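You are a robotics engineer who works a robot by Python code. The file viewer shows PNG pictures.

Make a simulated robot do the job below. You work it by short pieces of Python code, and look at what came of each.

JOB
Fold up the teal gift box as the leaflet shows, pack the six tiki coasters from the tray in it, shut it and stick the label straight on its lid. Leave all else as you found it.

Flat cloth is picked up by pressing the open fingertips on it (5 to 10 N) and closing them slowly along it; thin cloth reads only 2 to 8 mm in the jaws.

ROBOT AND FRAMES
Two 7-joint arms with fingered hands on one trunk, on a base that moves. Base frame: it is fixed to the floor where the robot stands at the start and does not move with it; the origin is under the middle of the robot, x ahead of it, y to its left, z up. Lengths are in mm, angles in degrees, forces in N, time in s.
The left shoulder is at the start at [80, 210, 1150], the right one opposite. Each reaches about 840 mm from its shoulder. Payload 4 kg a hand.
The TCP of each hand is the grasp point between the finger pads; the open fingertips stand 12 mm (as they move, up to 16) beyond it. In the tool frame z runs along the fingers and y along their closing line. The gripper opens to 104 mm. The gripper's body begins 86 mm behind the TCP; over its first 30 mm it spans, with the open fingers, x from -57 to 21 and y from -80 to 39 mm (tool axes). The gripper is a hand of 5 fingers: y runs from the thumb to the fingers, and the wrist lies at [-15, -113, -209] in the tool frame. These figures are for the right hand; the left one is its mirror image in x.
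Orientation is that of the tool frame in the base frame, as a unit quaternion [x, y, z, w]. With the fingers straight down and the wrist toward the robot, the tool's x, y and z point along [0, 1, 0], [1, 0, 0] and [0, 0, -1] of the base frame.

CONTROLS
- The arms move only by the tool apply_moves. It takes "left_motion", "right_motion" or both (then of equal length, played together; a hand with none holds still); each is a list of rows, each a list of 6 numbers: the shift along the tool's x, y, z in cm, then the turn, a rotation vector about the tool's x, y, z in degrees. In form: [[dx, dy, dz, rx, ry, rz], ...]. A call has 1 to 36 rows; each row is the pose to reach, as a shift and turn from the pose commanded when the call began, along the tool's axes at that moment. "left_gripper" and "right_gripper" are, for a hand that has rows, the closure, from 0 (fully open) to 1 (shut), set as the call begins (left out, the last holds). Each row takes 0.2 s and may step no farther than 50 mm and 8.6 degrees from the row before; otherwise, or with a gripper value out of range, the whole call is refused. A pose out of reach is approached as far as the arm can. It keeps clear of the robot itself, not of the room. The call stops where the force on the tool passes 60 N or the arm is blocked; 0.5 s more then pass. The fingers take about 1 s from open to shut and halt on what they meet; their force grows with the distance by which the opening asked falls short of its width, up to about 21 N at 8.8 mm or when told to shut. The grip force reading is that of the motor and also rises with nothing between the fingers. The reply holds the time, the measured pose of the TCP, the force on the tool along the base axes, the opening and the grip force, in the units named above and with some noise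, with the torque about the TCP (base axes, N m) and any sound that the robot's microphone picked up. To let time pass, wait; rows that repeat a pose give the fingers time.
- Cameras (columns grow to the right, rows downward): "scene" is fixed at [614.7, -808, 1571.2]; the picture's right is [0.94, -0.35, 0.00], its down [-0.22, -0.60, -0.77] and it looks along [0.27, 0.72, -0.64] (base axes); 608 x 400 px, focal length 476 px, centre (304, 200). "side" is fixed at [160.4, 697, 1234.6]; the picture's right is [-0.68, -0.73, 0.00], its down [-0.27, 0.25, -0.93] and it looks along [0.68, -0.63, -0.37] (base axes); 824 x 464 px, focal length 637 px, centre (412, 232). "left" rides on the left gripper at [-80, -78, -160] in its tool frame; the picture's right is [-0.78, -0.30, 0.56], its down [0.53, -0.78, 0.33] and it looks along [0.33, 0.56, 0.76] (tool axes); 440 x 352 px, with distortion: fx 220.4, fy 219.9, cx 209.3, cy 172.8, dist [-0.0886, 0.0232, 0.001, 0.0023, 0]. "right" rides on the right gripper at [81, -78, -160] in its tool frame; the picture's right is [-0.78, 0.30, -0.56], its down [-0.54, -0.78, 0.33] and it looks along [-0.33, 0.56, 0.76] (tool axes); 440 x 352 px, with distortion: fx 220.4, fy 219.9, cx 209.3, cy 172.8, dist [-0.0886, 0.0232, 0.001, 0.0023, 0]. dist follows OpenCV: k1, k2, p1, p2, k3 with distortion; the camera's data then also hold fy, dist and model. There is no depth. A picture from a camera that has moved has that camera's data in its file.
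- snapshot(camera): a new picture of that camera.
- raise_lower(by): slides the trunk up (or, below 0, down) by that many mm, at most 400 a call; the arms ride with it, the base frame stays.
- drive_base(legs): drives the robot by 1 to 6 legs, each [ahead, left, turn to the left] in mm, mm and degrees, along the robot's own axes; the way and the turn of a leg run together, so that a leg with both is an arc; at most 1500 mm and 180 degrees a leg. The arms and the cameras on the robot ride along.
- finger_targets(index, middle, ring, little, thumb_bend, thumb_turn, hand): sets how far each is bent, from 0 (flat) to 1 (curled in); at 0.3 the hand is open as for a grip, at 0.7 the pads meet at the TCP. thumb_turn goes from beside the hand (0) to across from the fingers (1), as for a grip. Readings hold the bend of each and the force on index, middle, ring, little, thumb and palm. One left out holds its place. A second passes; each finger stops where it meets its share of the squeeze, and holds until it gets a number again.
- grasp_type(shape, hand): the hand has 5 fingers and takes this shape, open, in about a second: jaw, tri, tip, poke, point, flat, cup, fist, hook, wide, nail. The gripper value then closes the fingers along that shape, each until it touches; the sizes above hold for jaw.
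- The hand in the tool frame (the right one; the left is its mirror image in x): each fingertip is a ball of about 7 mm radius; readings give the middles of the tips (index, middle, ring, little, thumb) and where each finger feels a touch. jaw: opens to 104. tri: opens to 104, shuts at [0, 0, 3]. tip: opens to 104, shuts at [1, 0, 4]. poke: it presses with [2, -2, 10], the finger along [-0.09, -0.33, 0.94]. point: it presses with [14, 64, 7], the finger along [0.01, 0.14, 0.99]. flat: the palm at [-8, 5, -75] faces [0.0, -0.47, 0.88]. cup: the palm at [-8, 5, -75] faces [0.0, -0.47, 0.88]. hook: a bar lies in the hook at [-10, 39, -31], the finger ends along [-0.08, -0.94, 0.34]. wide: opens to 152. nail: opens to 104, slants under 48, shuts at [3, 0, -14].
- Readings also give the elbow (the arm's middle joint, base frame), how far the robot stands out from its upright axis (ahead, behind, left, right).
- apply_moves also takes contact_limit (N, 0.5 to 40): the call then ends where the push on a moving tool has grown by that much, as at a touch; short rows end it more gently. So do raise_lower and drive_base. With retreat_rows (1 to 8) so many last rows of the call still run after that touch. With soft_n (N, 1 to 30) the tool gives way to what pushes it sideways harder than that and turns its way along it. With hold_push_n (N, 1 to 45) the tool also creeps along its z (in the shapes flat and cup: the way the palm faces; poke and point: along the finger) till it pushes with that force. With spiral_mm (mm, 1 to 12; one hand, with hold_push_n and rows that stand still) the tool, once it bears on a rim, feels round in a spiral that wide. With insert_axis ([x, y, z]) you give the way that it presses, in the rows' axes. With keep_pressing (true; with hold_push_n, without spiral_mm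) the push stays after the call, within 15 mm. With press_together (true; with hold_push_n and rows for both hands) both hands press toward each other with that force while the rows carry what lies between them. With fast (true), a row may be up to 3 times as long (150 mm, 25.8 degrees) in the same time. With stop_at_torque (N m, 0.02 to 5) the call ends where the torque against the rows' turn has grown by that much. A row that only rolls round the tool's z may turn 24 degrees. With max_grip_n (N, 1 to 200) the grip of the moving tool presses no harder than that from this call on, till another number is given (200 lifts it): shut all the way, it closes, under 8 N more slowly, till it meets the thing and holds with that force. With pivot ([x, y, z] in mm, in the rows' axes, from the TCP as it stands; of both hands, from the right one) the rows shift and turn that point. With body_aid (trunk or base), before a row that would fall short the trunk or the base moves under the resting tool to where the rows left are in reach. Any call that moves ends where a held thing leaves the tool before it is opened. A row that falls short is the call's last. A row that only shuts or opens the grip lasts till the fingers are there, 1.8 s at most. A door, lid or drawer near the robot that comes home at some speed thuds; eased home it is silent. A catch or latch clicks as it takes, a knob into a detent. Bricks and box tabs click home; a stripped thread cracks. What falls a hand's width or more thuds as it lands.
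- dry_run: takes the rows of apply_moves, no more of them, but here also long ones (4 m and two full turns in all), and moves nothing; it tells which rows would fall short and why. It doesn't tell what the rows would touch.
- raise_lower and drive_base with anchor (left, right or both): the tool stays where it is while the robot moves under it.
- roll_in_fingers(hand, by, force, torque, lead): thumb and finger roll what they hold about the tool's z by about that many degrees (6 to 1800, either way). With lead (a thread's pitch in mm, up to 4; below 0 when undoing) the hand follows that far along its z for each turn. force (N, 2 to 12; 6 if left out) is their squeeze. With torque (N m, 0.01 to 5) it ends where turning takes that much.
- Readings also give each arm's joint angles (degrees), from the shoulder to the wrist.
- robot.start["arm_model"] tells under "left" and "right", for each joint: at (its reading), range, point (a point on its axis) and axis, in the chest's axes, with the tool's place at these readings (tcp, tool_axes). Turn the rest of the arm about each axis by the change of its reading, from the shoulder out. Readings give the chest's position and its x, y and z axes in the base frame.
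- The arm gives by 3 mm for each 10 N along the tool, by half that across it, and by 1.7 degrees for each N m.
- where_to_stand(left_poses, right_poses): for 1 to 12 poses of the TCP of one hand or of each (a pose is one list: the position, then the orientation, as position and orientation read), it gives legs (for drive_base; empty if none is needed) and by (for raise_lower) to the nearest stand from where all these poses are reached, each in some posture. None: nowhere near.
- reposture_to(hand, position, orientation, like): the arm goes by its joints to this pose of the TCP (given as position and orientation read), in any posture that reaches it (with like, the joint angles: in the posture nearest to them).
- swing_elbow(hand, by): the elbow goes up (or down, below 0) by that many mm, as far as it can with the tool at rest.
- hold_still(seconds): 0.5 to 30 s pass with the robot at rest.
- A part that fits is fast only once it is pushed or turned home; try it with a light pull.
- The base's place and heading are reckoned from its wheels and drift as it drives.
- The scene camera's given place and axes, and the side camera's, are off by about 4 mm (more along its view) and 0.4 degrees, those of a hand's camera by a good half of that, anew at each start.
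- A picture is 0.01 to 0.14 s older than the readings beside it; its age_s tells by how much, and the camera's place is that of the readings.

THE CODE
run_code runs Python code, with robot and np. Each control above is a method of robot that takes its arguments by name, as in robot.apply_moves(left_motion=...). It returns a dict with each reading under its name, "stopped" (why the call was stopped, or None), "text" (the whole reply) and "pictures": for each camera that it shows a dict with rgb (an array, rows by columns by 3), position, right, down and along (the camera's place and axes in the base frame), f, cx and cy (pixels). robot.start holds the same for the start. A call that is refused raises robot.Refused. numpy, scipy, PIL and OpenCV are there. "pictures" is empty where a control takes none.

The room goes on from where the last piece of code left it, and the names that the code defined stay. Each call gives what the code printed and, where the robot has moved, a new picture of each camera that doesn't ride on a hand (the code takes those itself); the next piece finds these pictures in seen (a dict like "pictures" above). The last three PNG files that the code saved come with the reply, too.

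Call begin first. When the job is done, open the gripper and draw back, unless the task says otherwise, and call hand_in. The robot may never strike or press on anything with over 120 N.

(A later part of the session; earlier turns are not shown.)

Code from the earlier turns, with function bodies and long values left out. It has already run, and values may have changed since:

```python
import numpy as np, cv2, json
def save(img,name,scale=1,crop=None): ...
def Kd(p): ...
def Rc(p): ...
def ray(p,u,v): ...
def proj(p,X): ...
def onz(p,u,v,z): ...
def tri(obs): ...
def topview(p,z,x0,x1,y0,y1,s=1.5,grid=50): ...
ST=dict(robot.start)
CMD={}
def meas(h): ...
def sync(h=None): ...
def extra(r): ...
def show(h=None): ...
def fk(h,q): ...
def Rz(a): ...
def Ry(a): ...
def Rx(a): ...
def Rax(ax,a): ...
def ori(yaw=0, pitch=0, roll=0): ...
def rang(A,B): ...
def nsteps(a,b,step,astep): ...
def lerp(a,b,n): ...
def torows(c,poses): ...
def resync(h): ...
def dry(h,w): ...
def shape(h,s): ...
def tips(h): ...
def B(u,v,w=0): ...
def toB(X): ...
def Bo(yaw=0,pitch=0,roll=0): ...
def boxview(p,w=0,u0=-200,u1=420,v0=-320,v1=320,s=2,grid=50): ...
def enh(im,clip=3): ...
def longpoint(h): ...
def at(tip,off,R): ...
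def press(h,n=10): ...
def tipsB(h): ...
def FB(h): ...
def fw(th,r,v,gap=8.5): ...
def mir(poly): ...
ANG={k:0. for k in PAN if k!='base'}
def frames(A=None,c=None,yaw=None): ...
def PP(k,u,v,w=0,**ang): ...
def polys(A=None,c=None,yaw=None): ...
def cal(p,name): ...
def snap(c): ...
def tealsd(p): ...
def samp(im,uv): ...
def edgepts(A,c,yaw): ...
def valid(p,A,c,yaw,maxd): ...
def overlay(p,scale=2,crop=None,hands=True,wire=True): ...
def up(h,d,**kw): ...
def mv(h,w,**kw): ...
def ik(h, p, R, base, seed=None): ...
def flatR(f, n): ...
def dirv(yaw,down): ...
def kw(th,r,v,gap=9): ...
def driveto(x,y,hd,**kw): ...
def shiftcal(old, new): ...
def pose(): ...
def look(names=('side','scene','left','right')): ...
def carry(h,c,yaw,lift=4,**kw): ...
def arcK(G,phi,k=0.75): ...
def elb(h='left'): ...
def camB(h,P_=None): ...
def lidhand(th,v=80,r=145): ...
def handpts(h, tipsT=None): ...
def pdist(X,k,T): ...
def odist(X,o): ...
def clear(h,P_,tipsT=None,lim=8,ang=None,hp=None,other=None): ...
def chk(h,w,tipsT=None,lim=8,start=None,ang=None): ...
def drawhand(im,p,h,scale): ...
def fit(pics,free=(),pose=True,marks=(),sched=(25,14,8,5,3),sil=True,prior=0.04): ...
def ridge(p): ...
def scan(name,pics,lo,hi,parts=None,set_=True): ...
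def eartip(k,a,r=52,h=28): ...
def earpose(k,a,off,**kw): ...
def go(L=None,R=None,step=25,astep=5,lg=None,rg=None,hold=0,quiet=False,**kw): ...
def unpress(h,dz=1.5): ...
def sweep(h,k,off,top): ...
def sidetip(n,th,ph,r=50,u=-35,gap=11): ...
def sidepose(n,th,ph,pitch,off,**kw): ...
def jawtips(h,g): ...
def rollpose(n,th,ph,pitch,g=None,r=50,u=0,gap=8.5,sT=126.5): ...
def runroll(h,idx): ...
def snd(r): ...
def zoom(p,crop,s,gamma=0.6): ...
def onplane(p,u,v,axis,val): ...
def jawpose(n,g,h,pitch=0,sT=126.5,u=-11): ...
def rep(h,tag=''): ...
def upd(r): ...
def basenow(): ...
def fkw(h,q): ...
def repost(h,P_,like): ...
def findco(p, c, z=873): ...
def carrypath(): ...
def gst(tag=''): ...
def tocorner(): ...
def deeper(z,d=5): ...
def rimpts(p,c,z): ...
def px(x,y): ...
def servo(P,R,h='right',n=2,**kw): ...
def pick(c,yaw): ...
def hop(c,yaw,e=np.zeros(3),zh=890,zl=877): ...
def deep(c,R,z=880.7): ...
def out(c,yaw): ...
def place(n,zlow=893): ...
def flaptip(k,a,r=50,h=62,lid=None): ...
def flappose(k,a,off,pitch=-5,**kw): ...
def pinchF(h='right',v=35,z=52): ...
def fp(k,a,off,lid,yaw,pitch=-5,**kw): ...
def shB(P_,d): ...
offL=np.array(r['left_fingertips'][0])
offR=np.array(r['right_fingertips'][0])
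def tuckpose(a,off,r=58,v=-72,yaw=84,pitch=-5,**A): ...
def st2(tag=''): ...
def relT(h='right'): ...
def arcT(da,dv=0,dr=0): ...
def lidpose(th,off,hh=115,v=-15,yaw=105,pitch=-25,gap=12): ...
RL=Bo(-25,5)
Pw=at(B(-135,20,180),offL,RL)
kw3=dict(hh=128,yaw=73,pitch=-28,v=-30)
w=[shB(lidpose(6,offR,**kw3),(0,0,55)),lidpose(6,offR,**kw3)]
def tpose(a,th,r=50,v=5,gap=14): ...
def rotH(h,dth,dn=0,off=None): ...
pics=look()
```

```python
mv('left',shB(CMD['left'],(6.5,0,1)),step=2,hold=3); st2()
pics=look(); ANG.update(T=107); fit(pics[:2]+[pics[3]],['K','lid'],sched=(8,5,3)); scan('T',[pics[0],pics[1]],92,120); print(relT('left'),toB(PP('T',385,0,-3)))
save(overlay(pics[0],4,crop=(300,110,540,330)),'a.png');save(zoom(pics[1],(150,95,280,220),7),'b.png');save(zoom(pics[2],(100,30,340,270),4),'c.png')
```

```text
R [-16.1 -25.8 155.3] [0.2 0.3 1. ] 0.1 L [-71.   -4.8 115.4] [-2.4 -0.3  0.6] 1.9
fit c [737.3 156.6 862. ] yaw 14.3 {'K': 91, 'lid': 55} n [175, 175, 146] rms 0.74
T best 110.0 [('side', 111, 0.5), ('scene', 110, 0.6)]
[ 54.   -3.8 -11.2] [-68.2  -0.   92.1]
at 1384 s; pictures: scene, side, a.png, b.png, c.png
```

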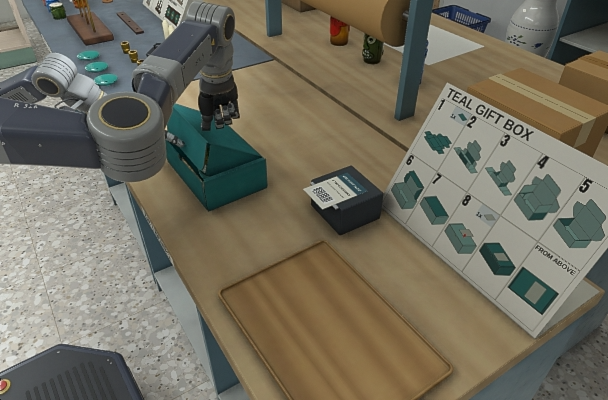

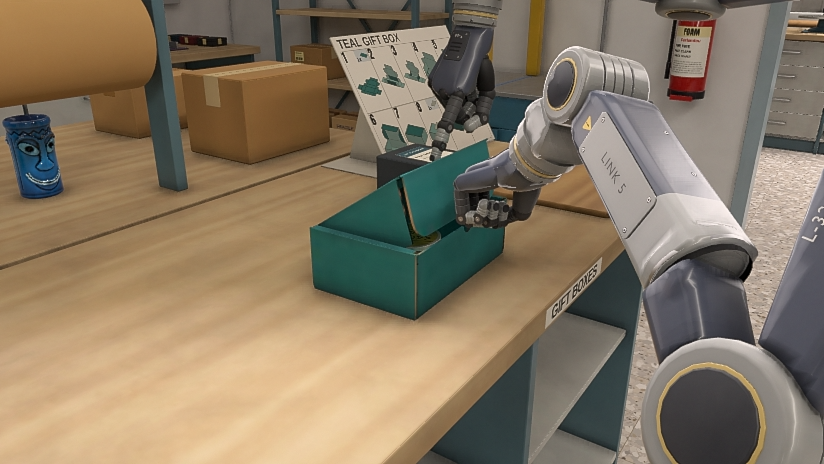

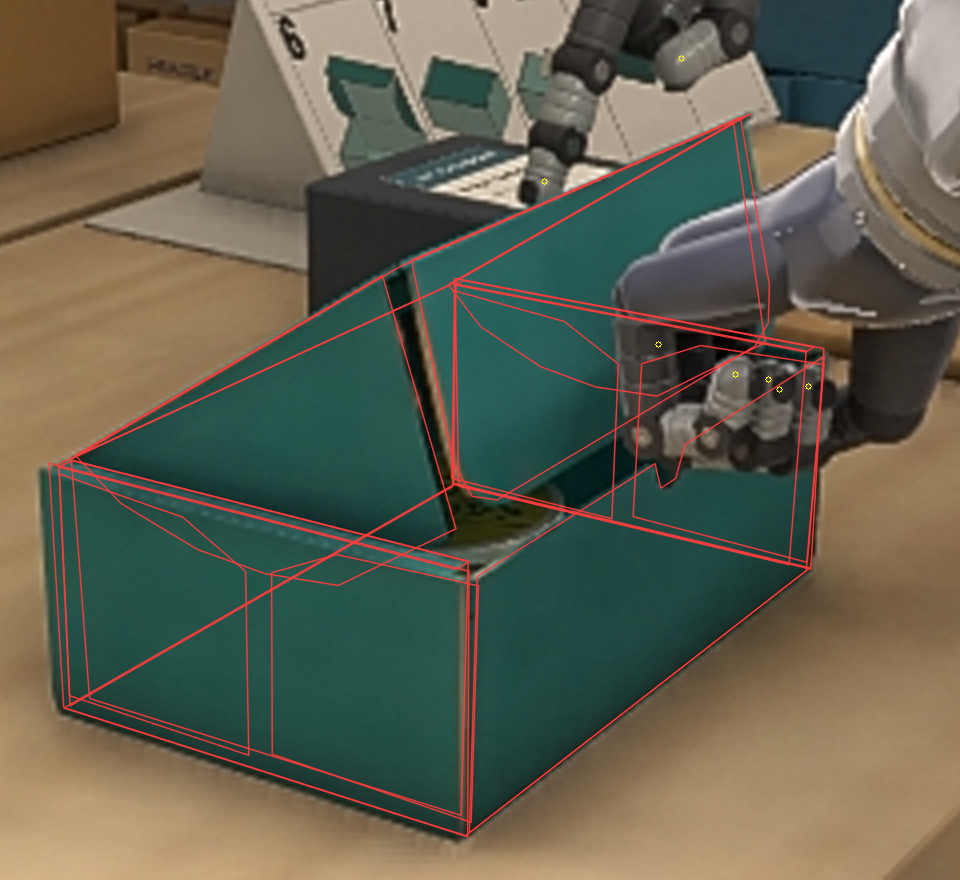

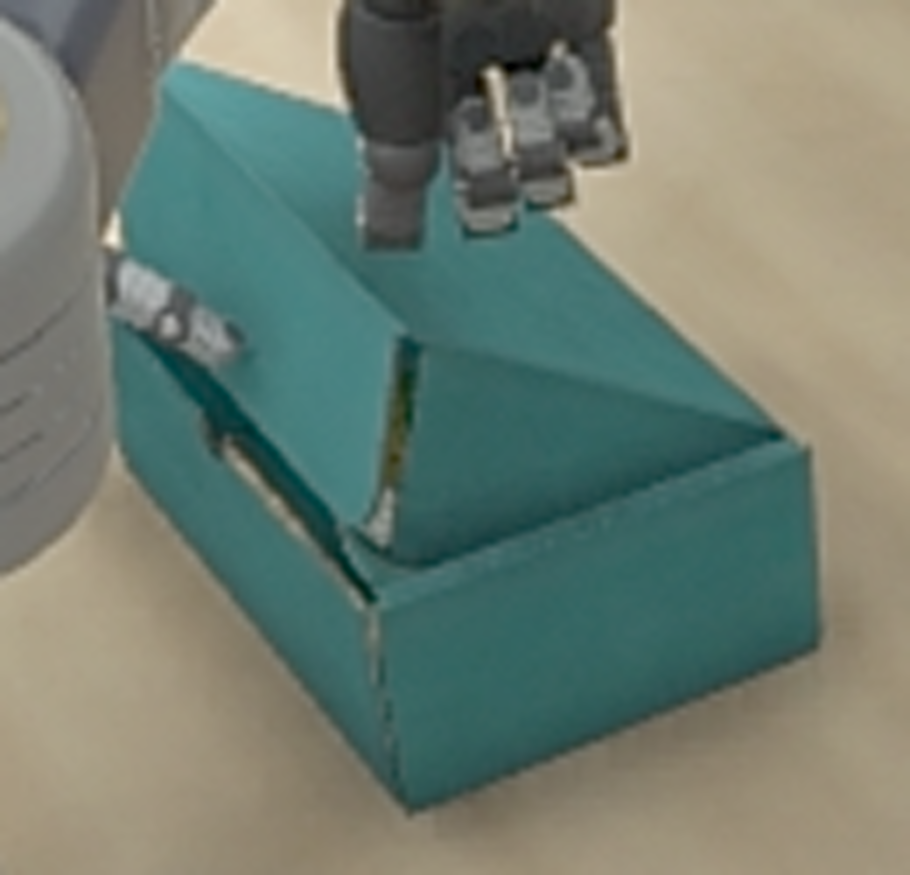

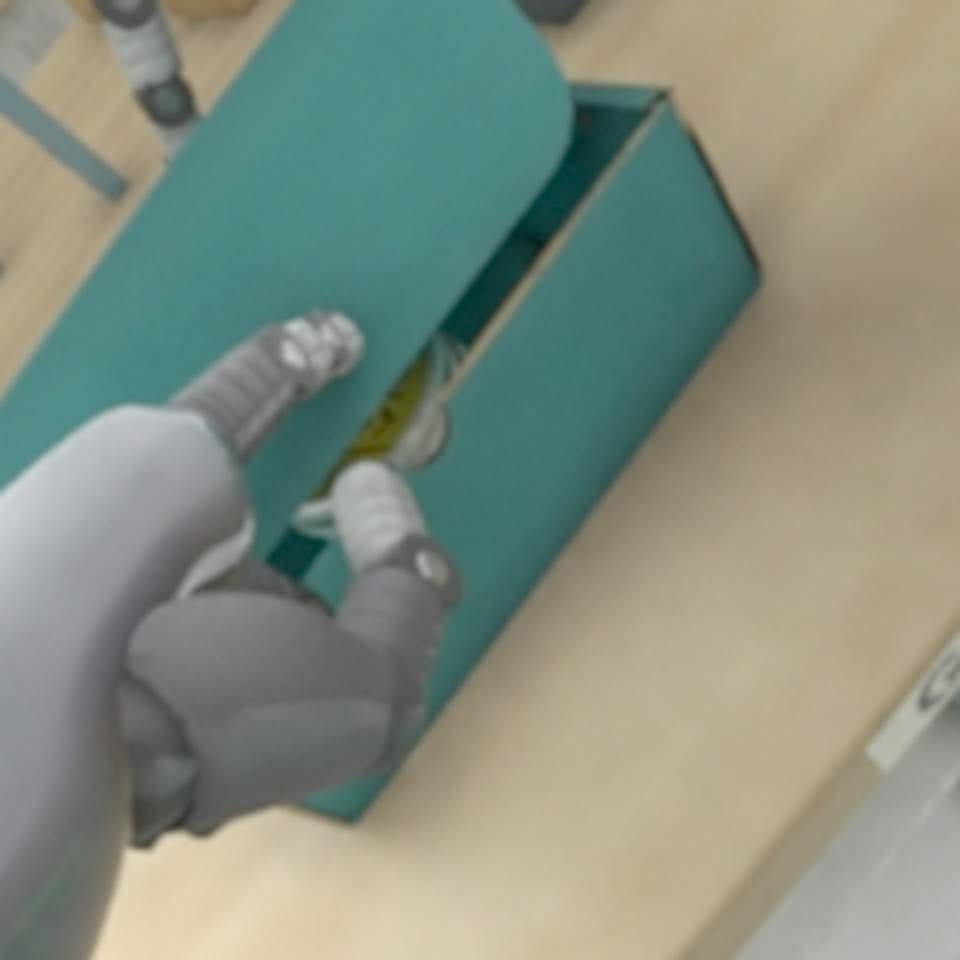

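```python
go(L=[shB(CMD['left'],(-2,0,-7)),shB(CMD['left'],(-4,0,-13))],R=[rotH('right',6),rotH('right',12)],step=3,hold=3,quiet=True); st2()
pics=look(); ANG.update(lid=66,T=104); fit(pics[:2]+[pics[3]],['K','lid'],sched=(8,5,3)); print(toB(PP('T',385,0,-3)))
save(zoom(pics[0],(300,110,540,330),4),'a.png');save(zoom(pics[1],(150,95,280,220),7),'b.png');save(zoom(pics[2],(100,30,340,270),4),'c.png')
```

```text
R [-27.9 -25.4 133.7] [ 1.4 -0.6  1.8] 1.7 L [-76.4  -4.6 104.4] [-3.3  0.5 -0.5] 3.4
fit c [738.8 158.9 862. ] yaw 13.2 {'K': 91, 'lid': 67} n [164, 186, 134] rms 0.77
[-74.6   0.   63.7]
at 1386 s; pictures: scene, side, a.png, b.png, c.png
```

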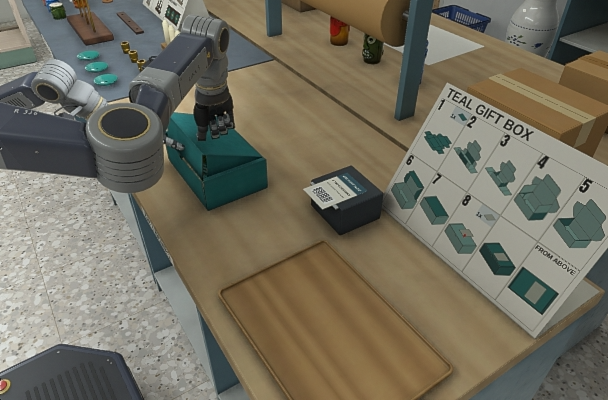

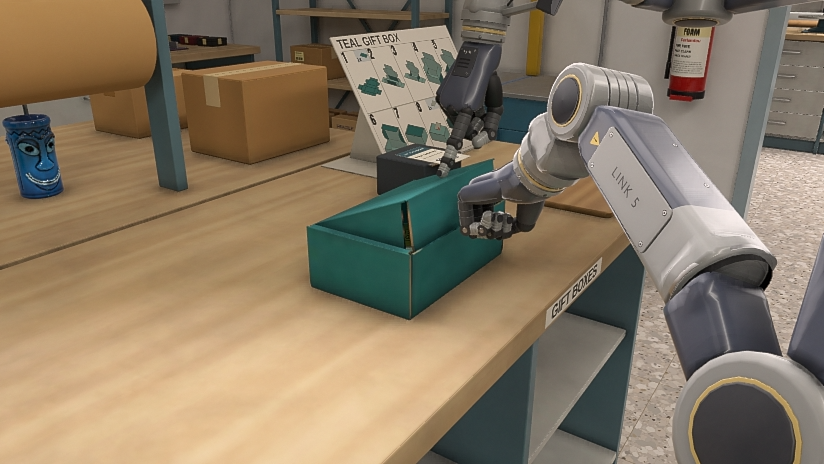

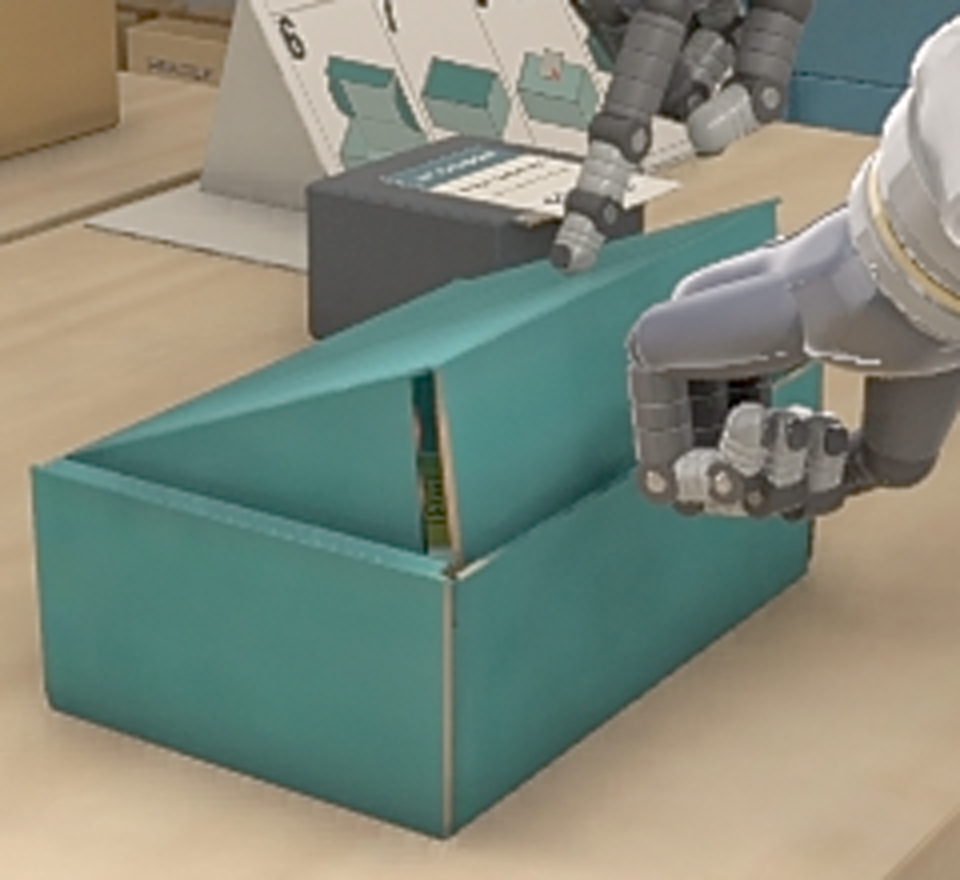

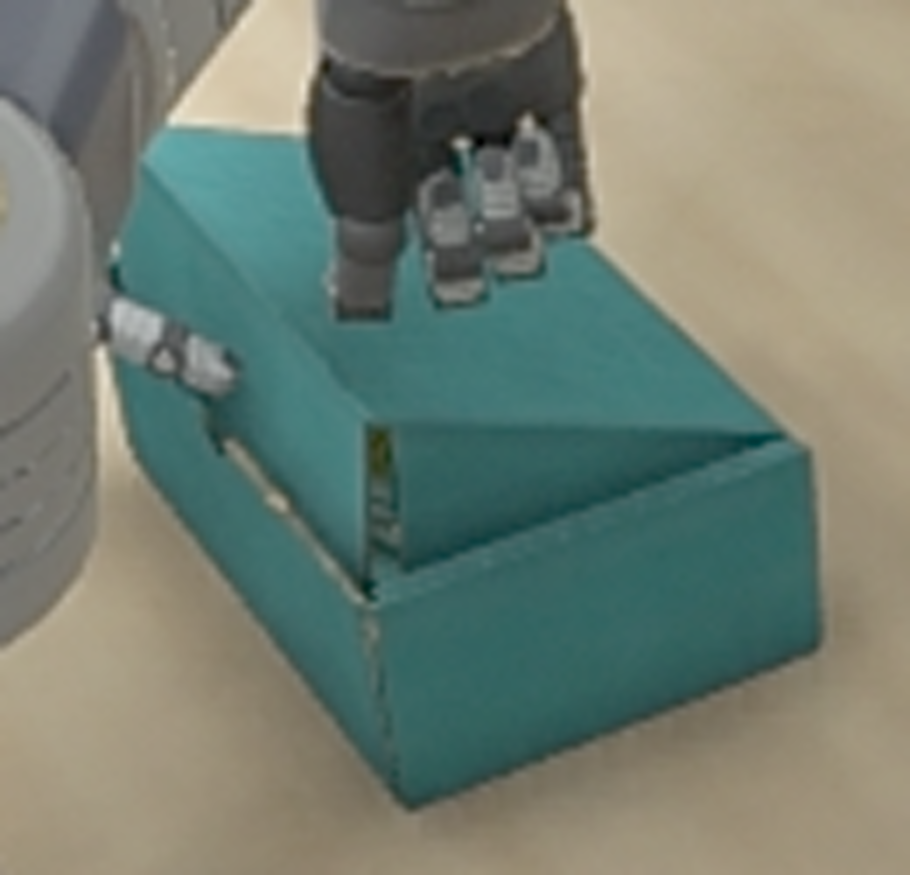

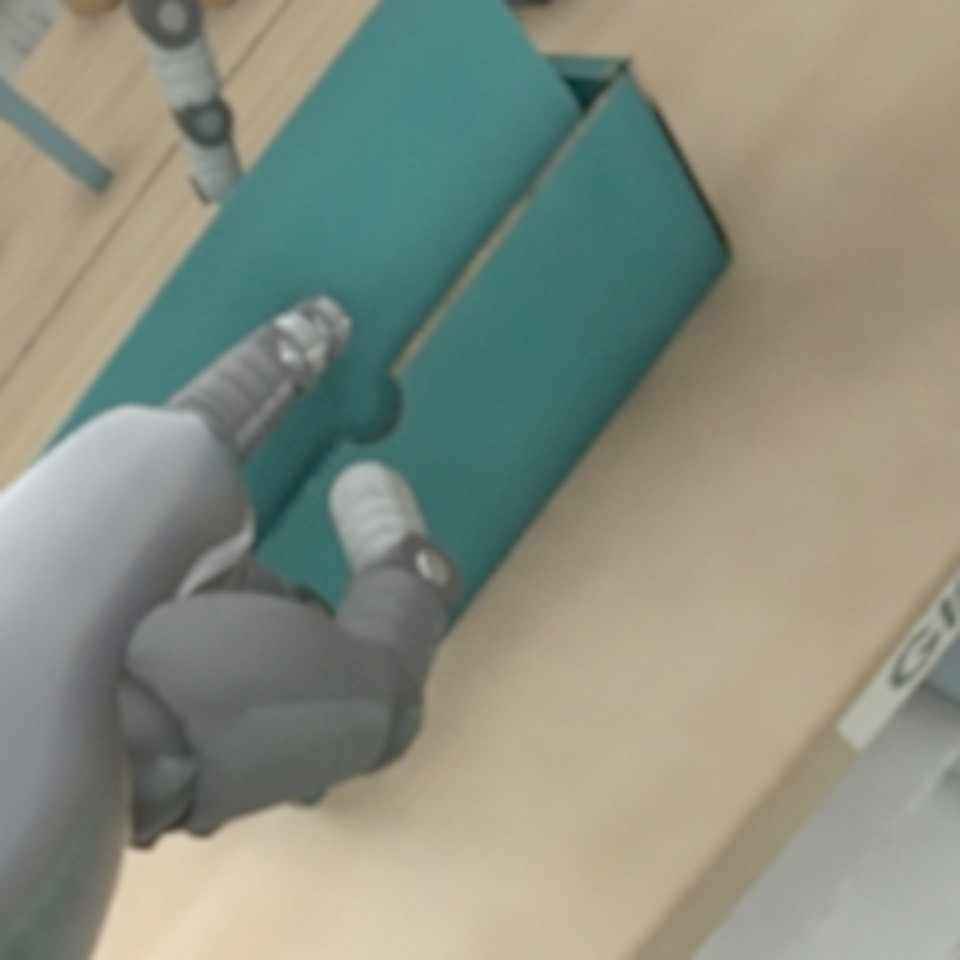

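```python
mv('left',[shB(CMD['left'],(-15,3,3)),shB(CMD['left'],(-45,25,45))],step=5,hold=1); st2()
for th in (76,83,88,91):
    r=mv('right',lidpose(th,offR,**dict(kw3,hh=112,v=-25,gap=11)),step=3,hold=3); st2(th)
    if np.linalg.norm(FB('right'))>9: break
pics=look(); ANG.update(lid=87,T=90); fit(pics[:2]+[pics[3]],['K','lid'],sched=(8,5,3))
save(zoom(pics[0],(300,130,540,330),4),'a.png');save(zoom(pics[1],(150,95,280,220),7),'b.png');save(zoom(pics[2],(0,0,440,352),2),'c.png')
```

```text
R [-29.5 -32.2 130.9] [ 1.3 -0.5  1.8] 1.7 L [-120.9   24.5  147. ] [-0.1  0.1 -1. ] 0.0
76 R [-29.2 -21.5 123.5] [-0.   0.3  0.8] 0.0 L [-120.7   24.6  146.9] [-0.3  0.1  0.1] 0.0
83 R [-34.9 -17.8 109.9] [ 0.4 -0.6  0.8] 0.5 L [-120.8   24.6  147. ] [-0.1 -0.4  0.2] 0.0
88 R [-36.9 -24.6 100. ] [-0.   0.2  0.5] 0.0 L [-121.    24.4  147. ] [ 0.2 -0.2 -0.2] 0.1
91 R [-37.2 -21.7  92.6] [ 0.1 -0.3  0.5] 0.1 L [-120.8   24.6  146.9] [-0.1 -0.4  0.2] 0.0
fit c [744.1 161.2 862. ] yaw 11.5 {'K': 91, 'lid': 88} n [178, 205, 138] rms 0.74
at 1399 s; pictures: scene, side, a.png, b.png, c.png
```

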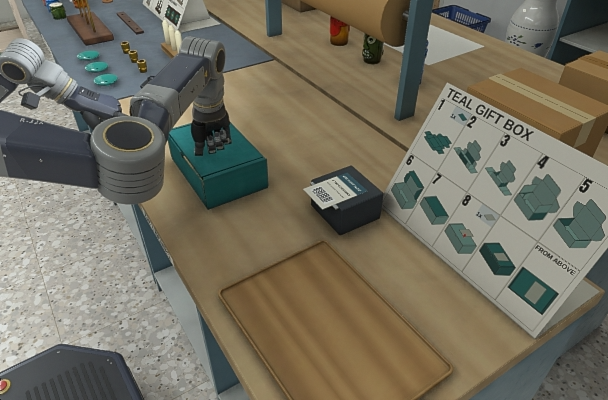

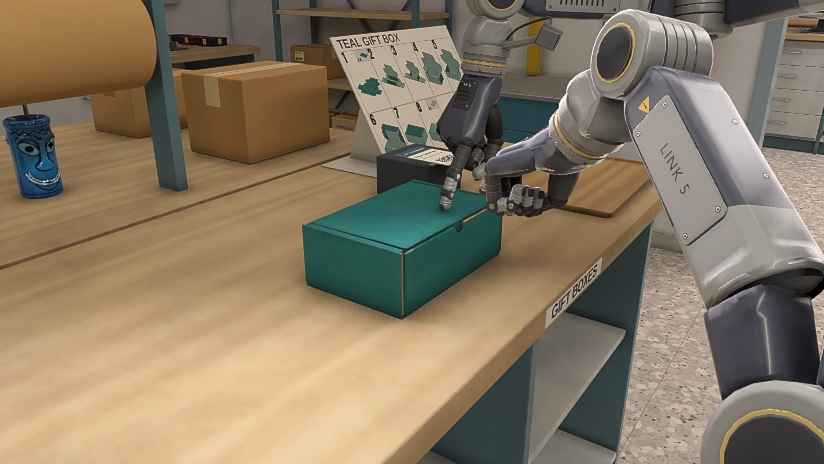

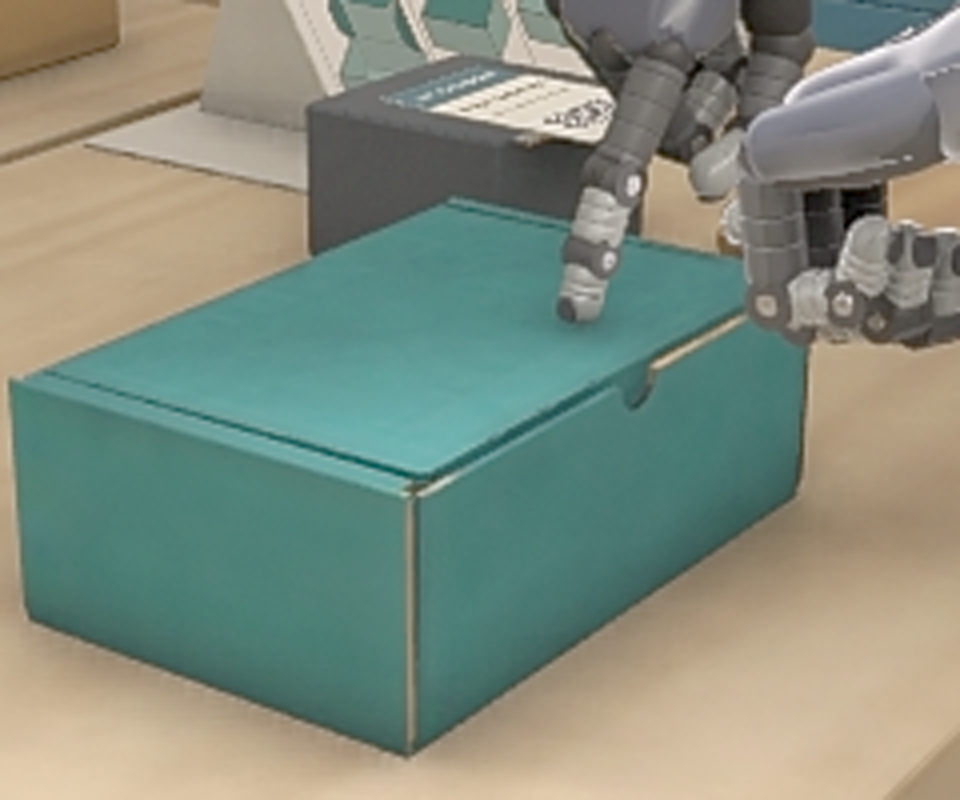

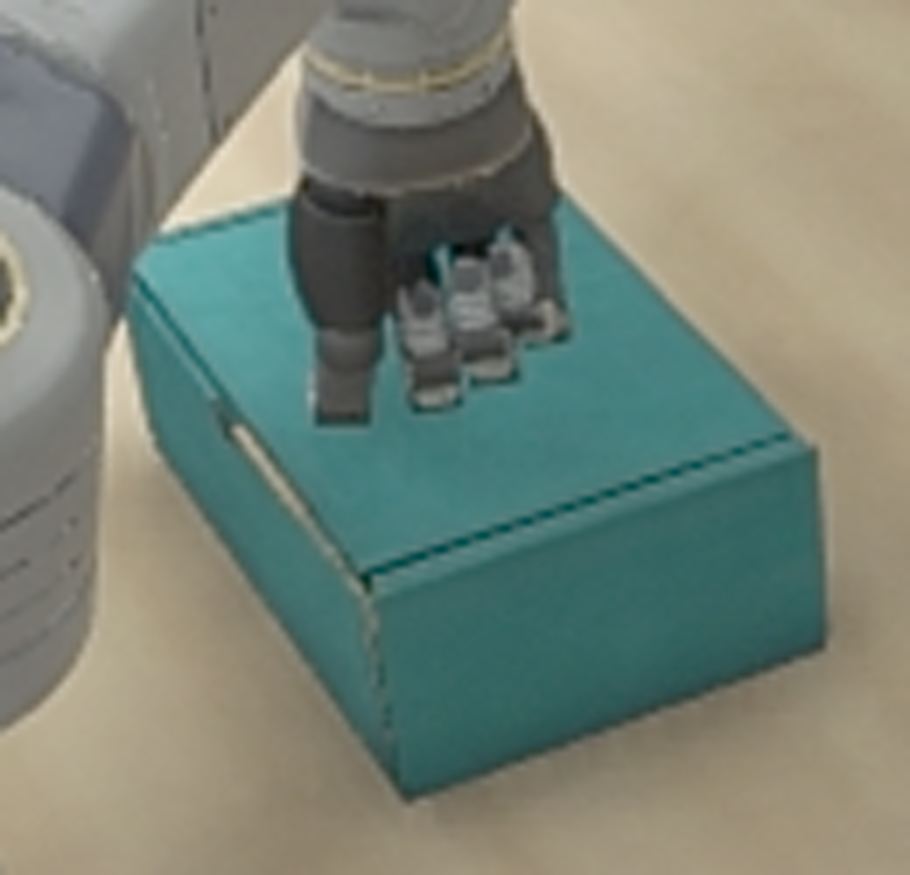

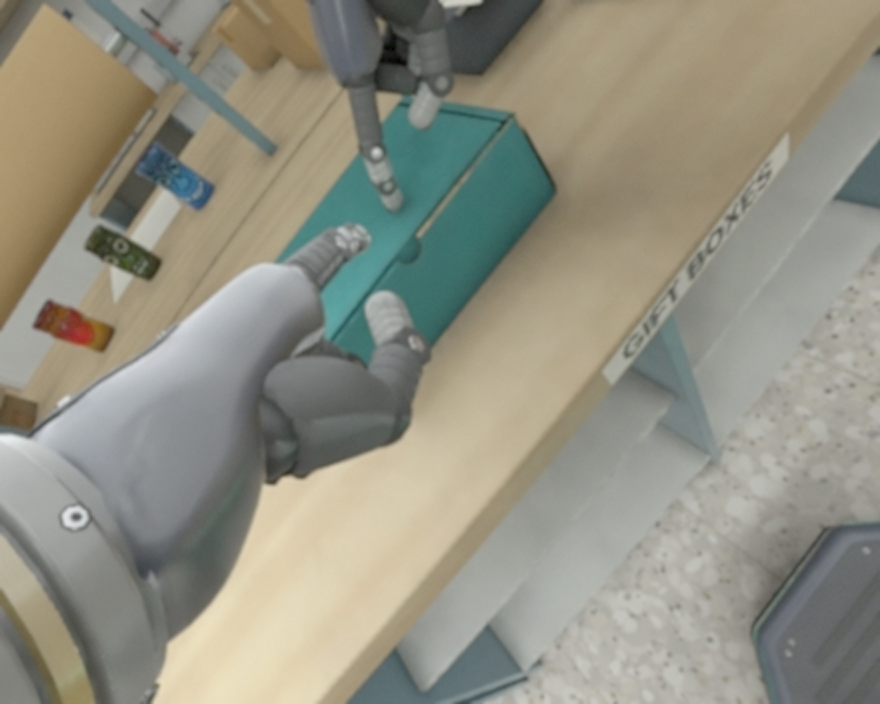

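```python
for i in range(6):
    r=up('right',-2,hold=2); print(tipsB('right')[0],FB('right'),ST['right_finger forces'][0],ST['right_fingertips'][0])
    if FB('right')[2]>5: break
pics=look(); fit(pics[:2]+[pics[3]],['K','lid'],sched=(5,3)); save(zoom(pics[0],(290,140,530,330),4),'a.png')
up('right',45,step=4,hold=4)
pics=look(); fit(pics[:2]+[pics[3]],['K','lid'],sched=(8,5,3)); save(zoom(pics[0],(290,140,530,330),4),'b.png');save(zoom(pics[1],(150,95,280,220),7),'c.png')
```

```text
[-44.2 -21.9  91.3] [0.1 0.2 0.6] 0.5 [12.7, 97.4, -26.7]
[-42.9 -28.5  88. ] [0.2 0.3 1.1] 0.7 [11.0, 94.4, -22.3]
[-42.1 -23.4  86.3] [-0.  -0.6  0.5] 0.6 [12.0, 99.1, -27.8]
[-41.9 -19.   87.3] [-0.3 -0.1  0.8] 0.0 [12.8, 101.5, -31.6]
[-41.9 -19.2  86.1] [-0.4  0.5  2.4] 2.1 [12.0, 101.3, -30.1]
[-39.4 -20.2  85.8] [-0.4  1.7  3.1] 6.4 [9.7, 98.2, -27.2]
fit c [743.3 162.7 862. ] yaw 11.5 {'K': 90, 'lid': 88} n [173, 202, 137] rms 0.80
fit c [743.9 161.6 862. ] yaw 11.6 {'K': 91, 'lid': 88} n [173, 214, 152] rms 0.75
at 1408 s; pictures: scene, side, a.png, b.png, c.png
```

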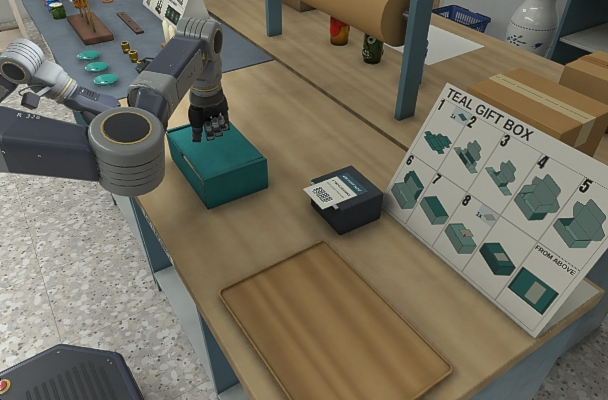

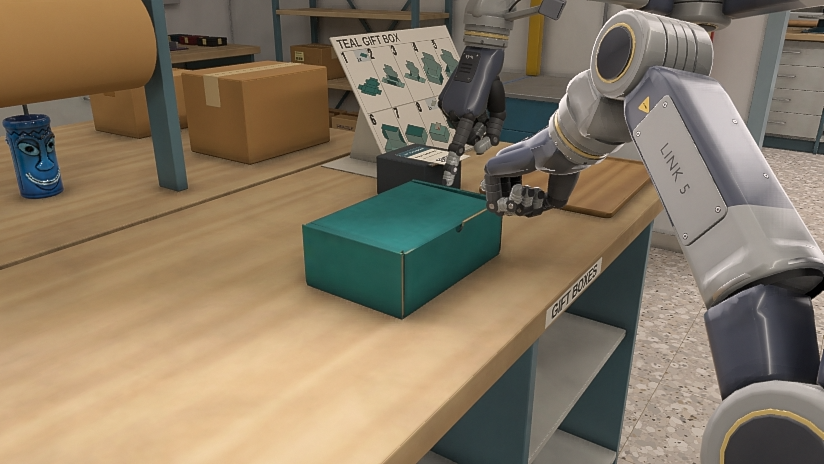

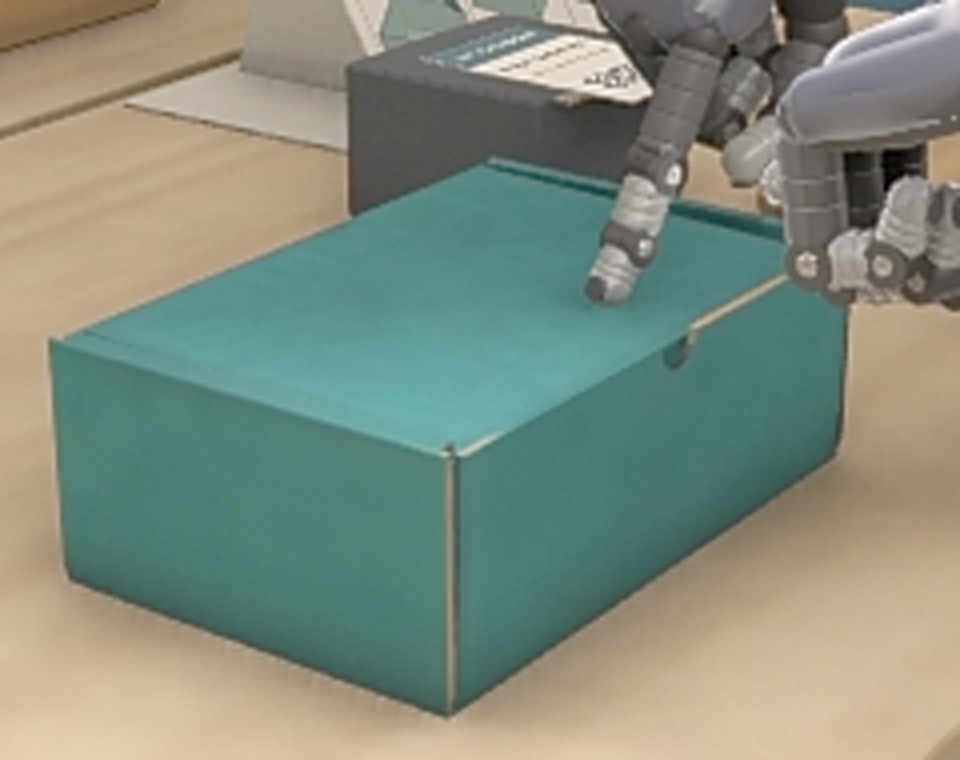

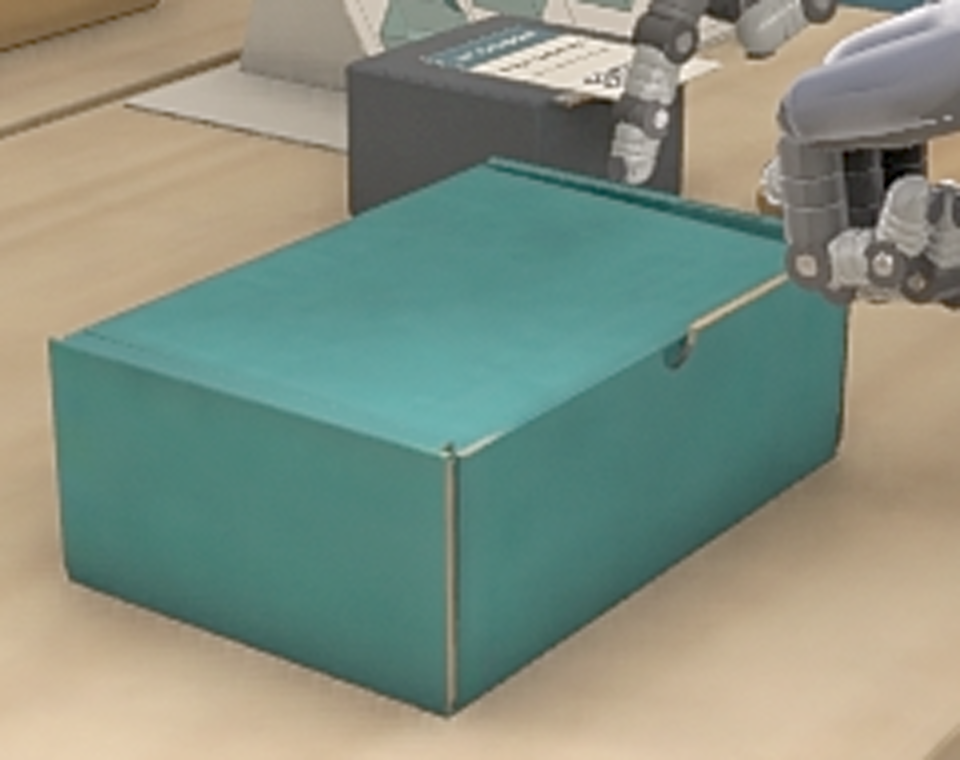

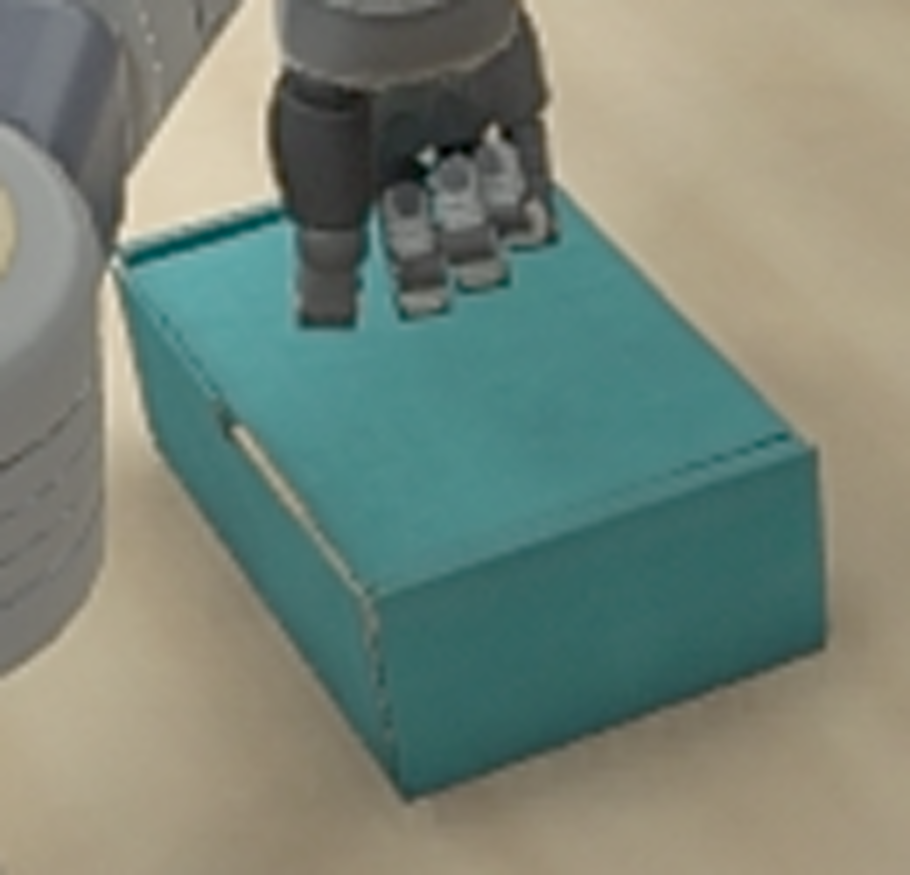

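```python
ANG.update(lid=92,K=90.5)
w=[at(B(-110,170,200),offL,Bo(-35,0))]; chk('left',w); mv('left',w,step=20); print(ST['left_joint angles'],elb())
up('right',60,step=15)
Pv=(np.array([830.,-230,1010]),ori(10,35)); chk('right',Pv,lim=20); mv('right',Pv,step=25); shape('right','jaw'); mv('right',CMD['right'],rg=0.5,hold=4)
p=snap('right'); print(p['position']); save(p['rgb'],'a.png',2)
Pv2=(np.array([900.,-400,1010]),ori(5,55)); chk('right',Pv2,lim=20); mv('right',Pv2,step=25,hold=3)
p2=snap('right'); print(p2['position']); save(p2['rgb'],'b.png',2.5)
```

```text
[65.3, 45.2, -57.9, 113.5, 61.8, -93.1, -14.6] (array([-482.,  391.,  186.]), 315)
[ 658.3 -175.6 1097.9]
[ 714.2 -334.9 1038.5]
at 1424 s; pictures: scene, side, a.png, b.png
```

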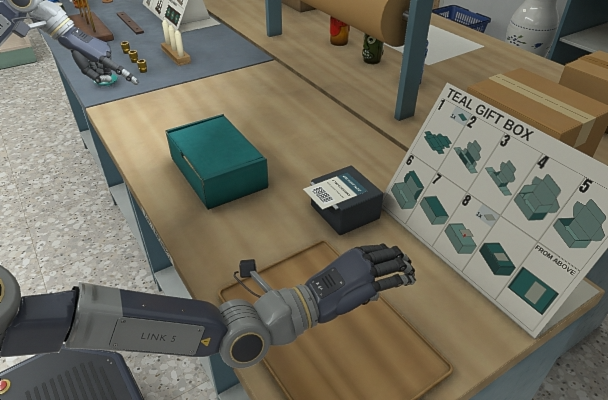

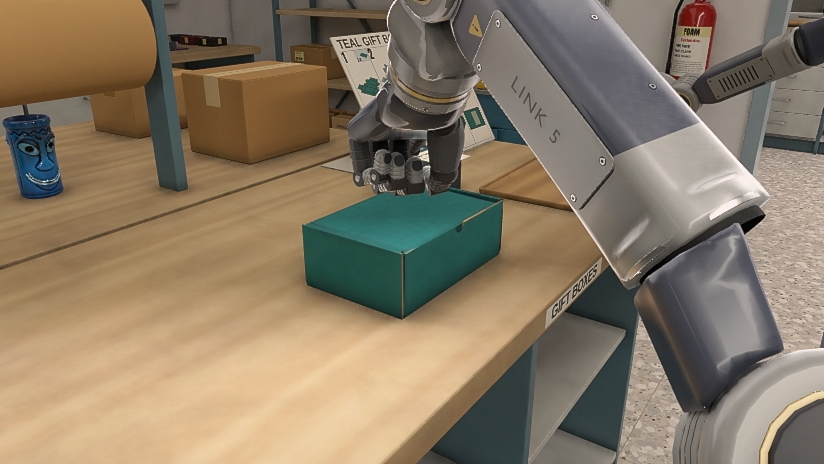

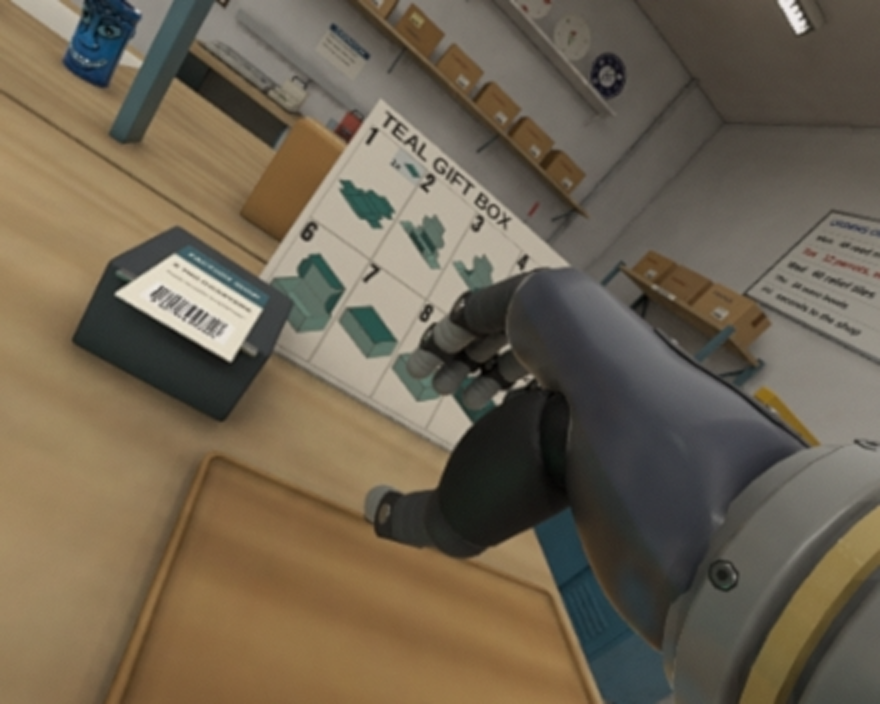

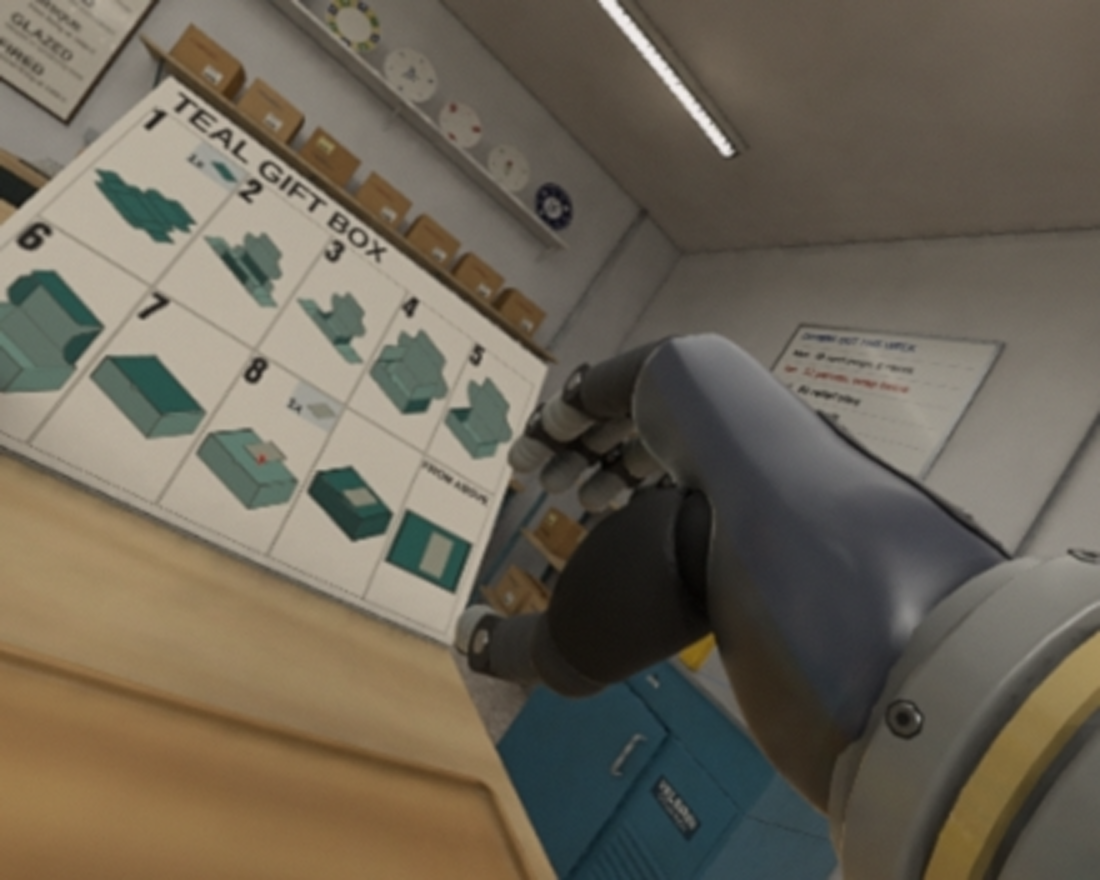

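```python
def avg(c,n=6):
    ps_=[snap(c) for i in range(n)]; q=dict(ps_[-1]); q['rgb']=np.mean([x['rgb'].astype(np.float32) for x in ps_],0).astype(np.uint8); return q
ps=avg('scene'); p2=avg('right')
save(zoom(ps,(435,195,590,335),7,0.8),'a.png'); save(zoom(p2,(70,150,210,250),8,0.7),'b.png')
```

```text
at 1424 s; pictures: a.png, b.png
```

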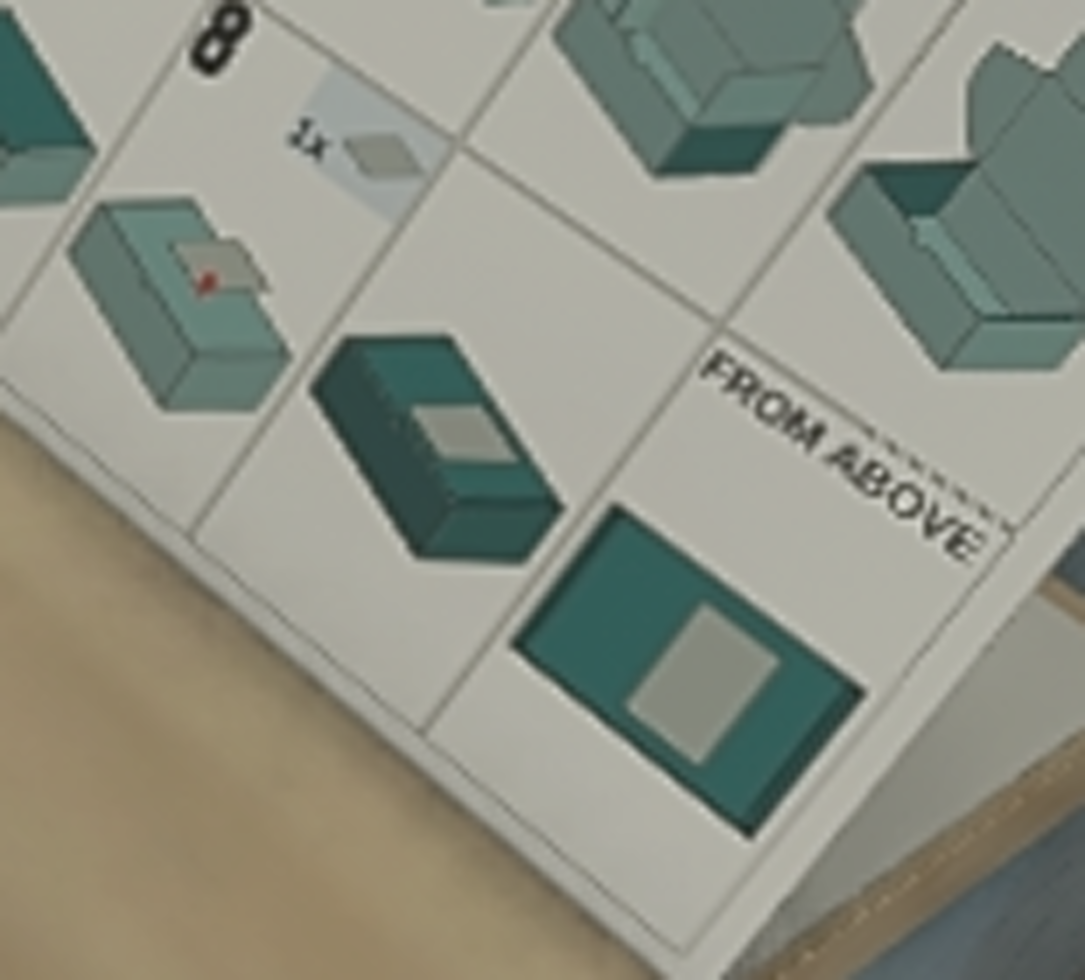

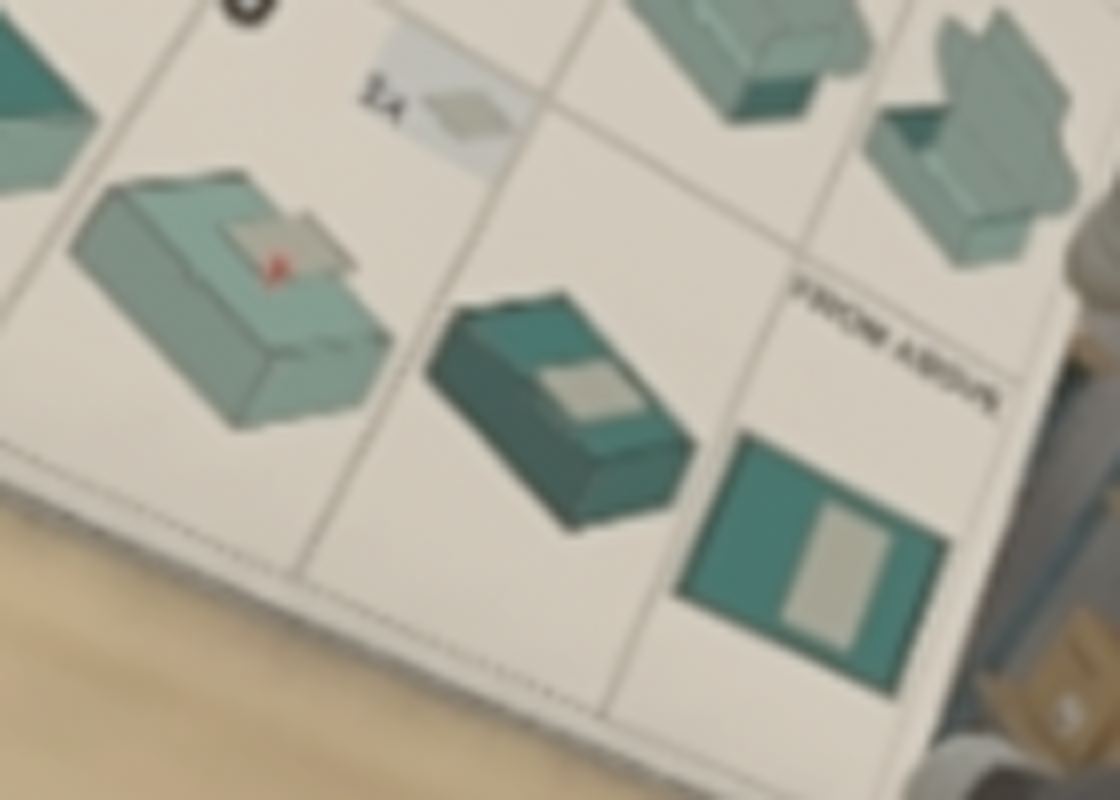

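```python
for bx,lb in ((([613,503],[867,692],[752,839],[510,643]),([706,601],[781,659],[700,768],[625,707])),(([742,430],[951,542],[895,699],[674,595]),([826,499],[893,535],[848,654],[779,618]))):
    H=cv2.getPerspectiveTransform(np.float32(bx),np.float32([[78.5,118.5],[78.5,-118.5],[-78.5,-118.5],[-78.5,118.5]]))
    q=cv2.perspectiveTransform(np.float32([lb]),H)[0]; print(q,q.mean(0))
V=[]
for P_ in ((np.array([900.,-190,1030]),ori(11,5)),(np.array([830.,-150,985]),ori(11,60))):
    chk('right',P_,lim=20); mv('right',P_,step=25,hold=3); V.append(avg('right',3)); print(V[-1]['position'],ST['right_joint angles'])
save(V[0]['rgb'],'a.png',2.5); save(V[1]['rgb'],'b.png',2.5); save(topview(V[0],933,860,1060,-180,20,4,20),'c.png')
```

```text
[[ 58.6  14.5]
 [ 57.5 -55.8]
 [-59.  -57.4]
 [-58.4  15.1]] [ -0.3 -20.9]
[[ 58.6  18.7]
 [ 58.1 -58. ]
 [-59.8 -57. ]
 [-57.4  19.5]] [ -0.2 -19.2]
[ 790.1 -126.9 1182.8] [54.9, 75.7, -75.9, 64.9, 61.5, -54.9, 14.3]
[ 637.7 -102.9  997.6] [87.3, 18.0, -80.2, 85.4, -3.0, 9.3, 20.8]
at 1430 s; pictures: scene, side, a.png, b.png, c.png
```

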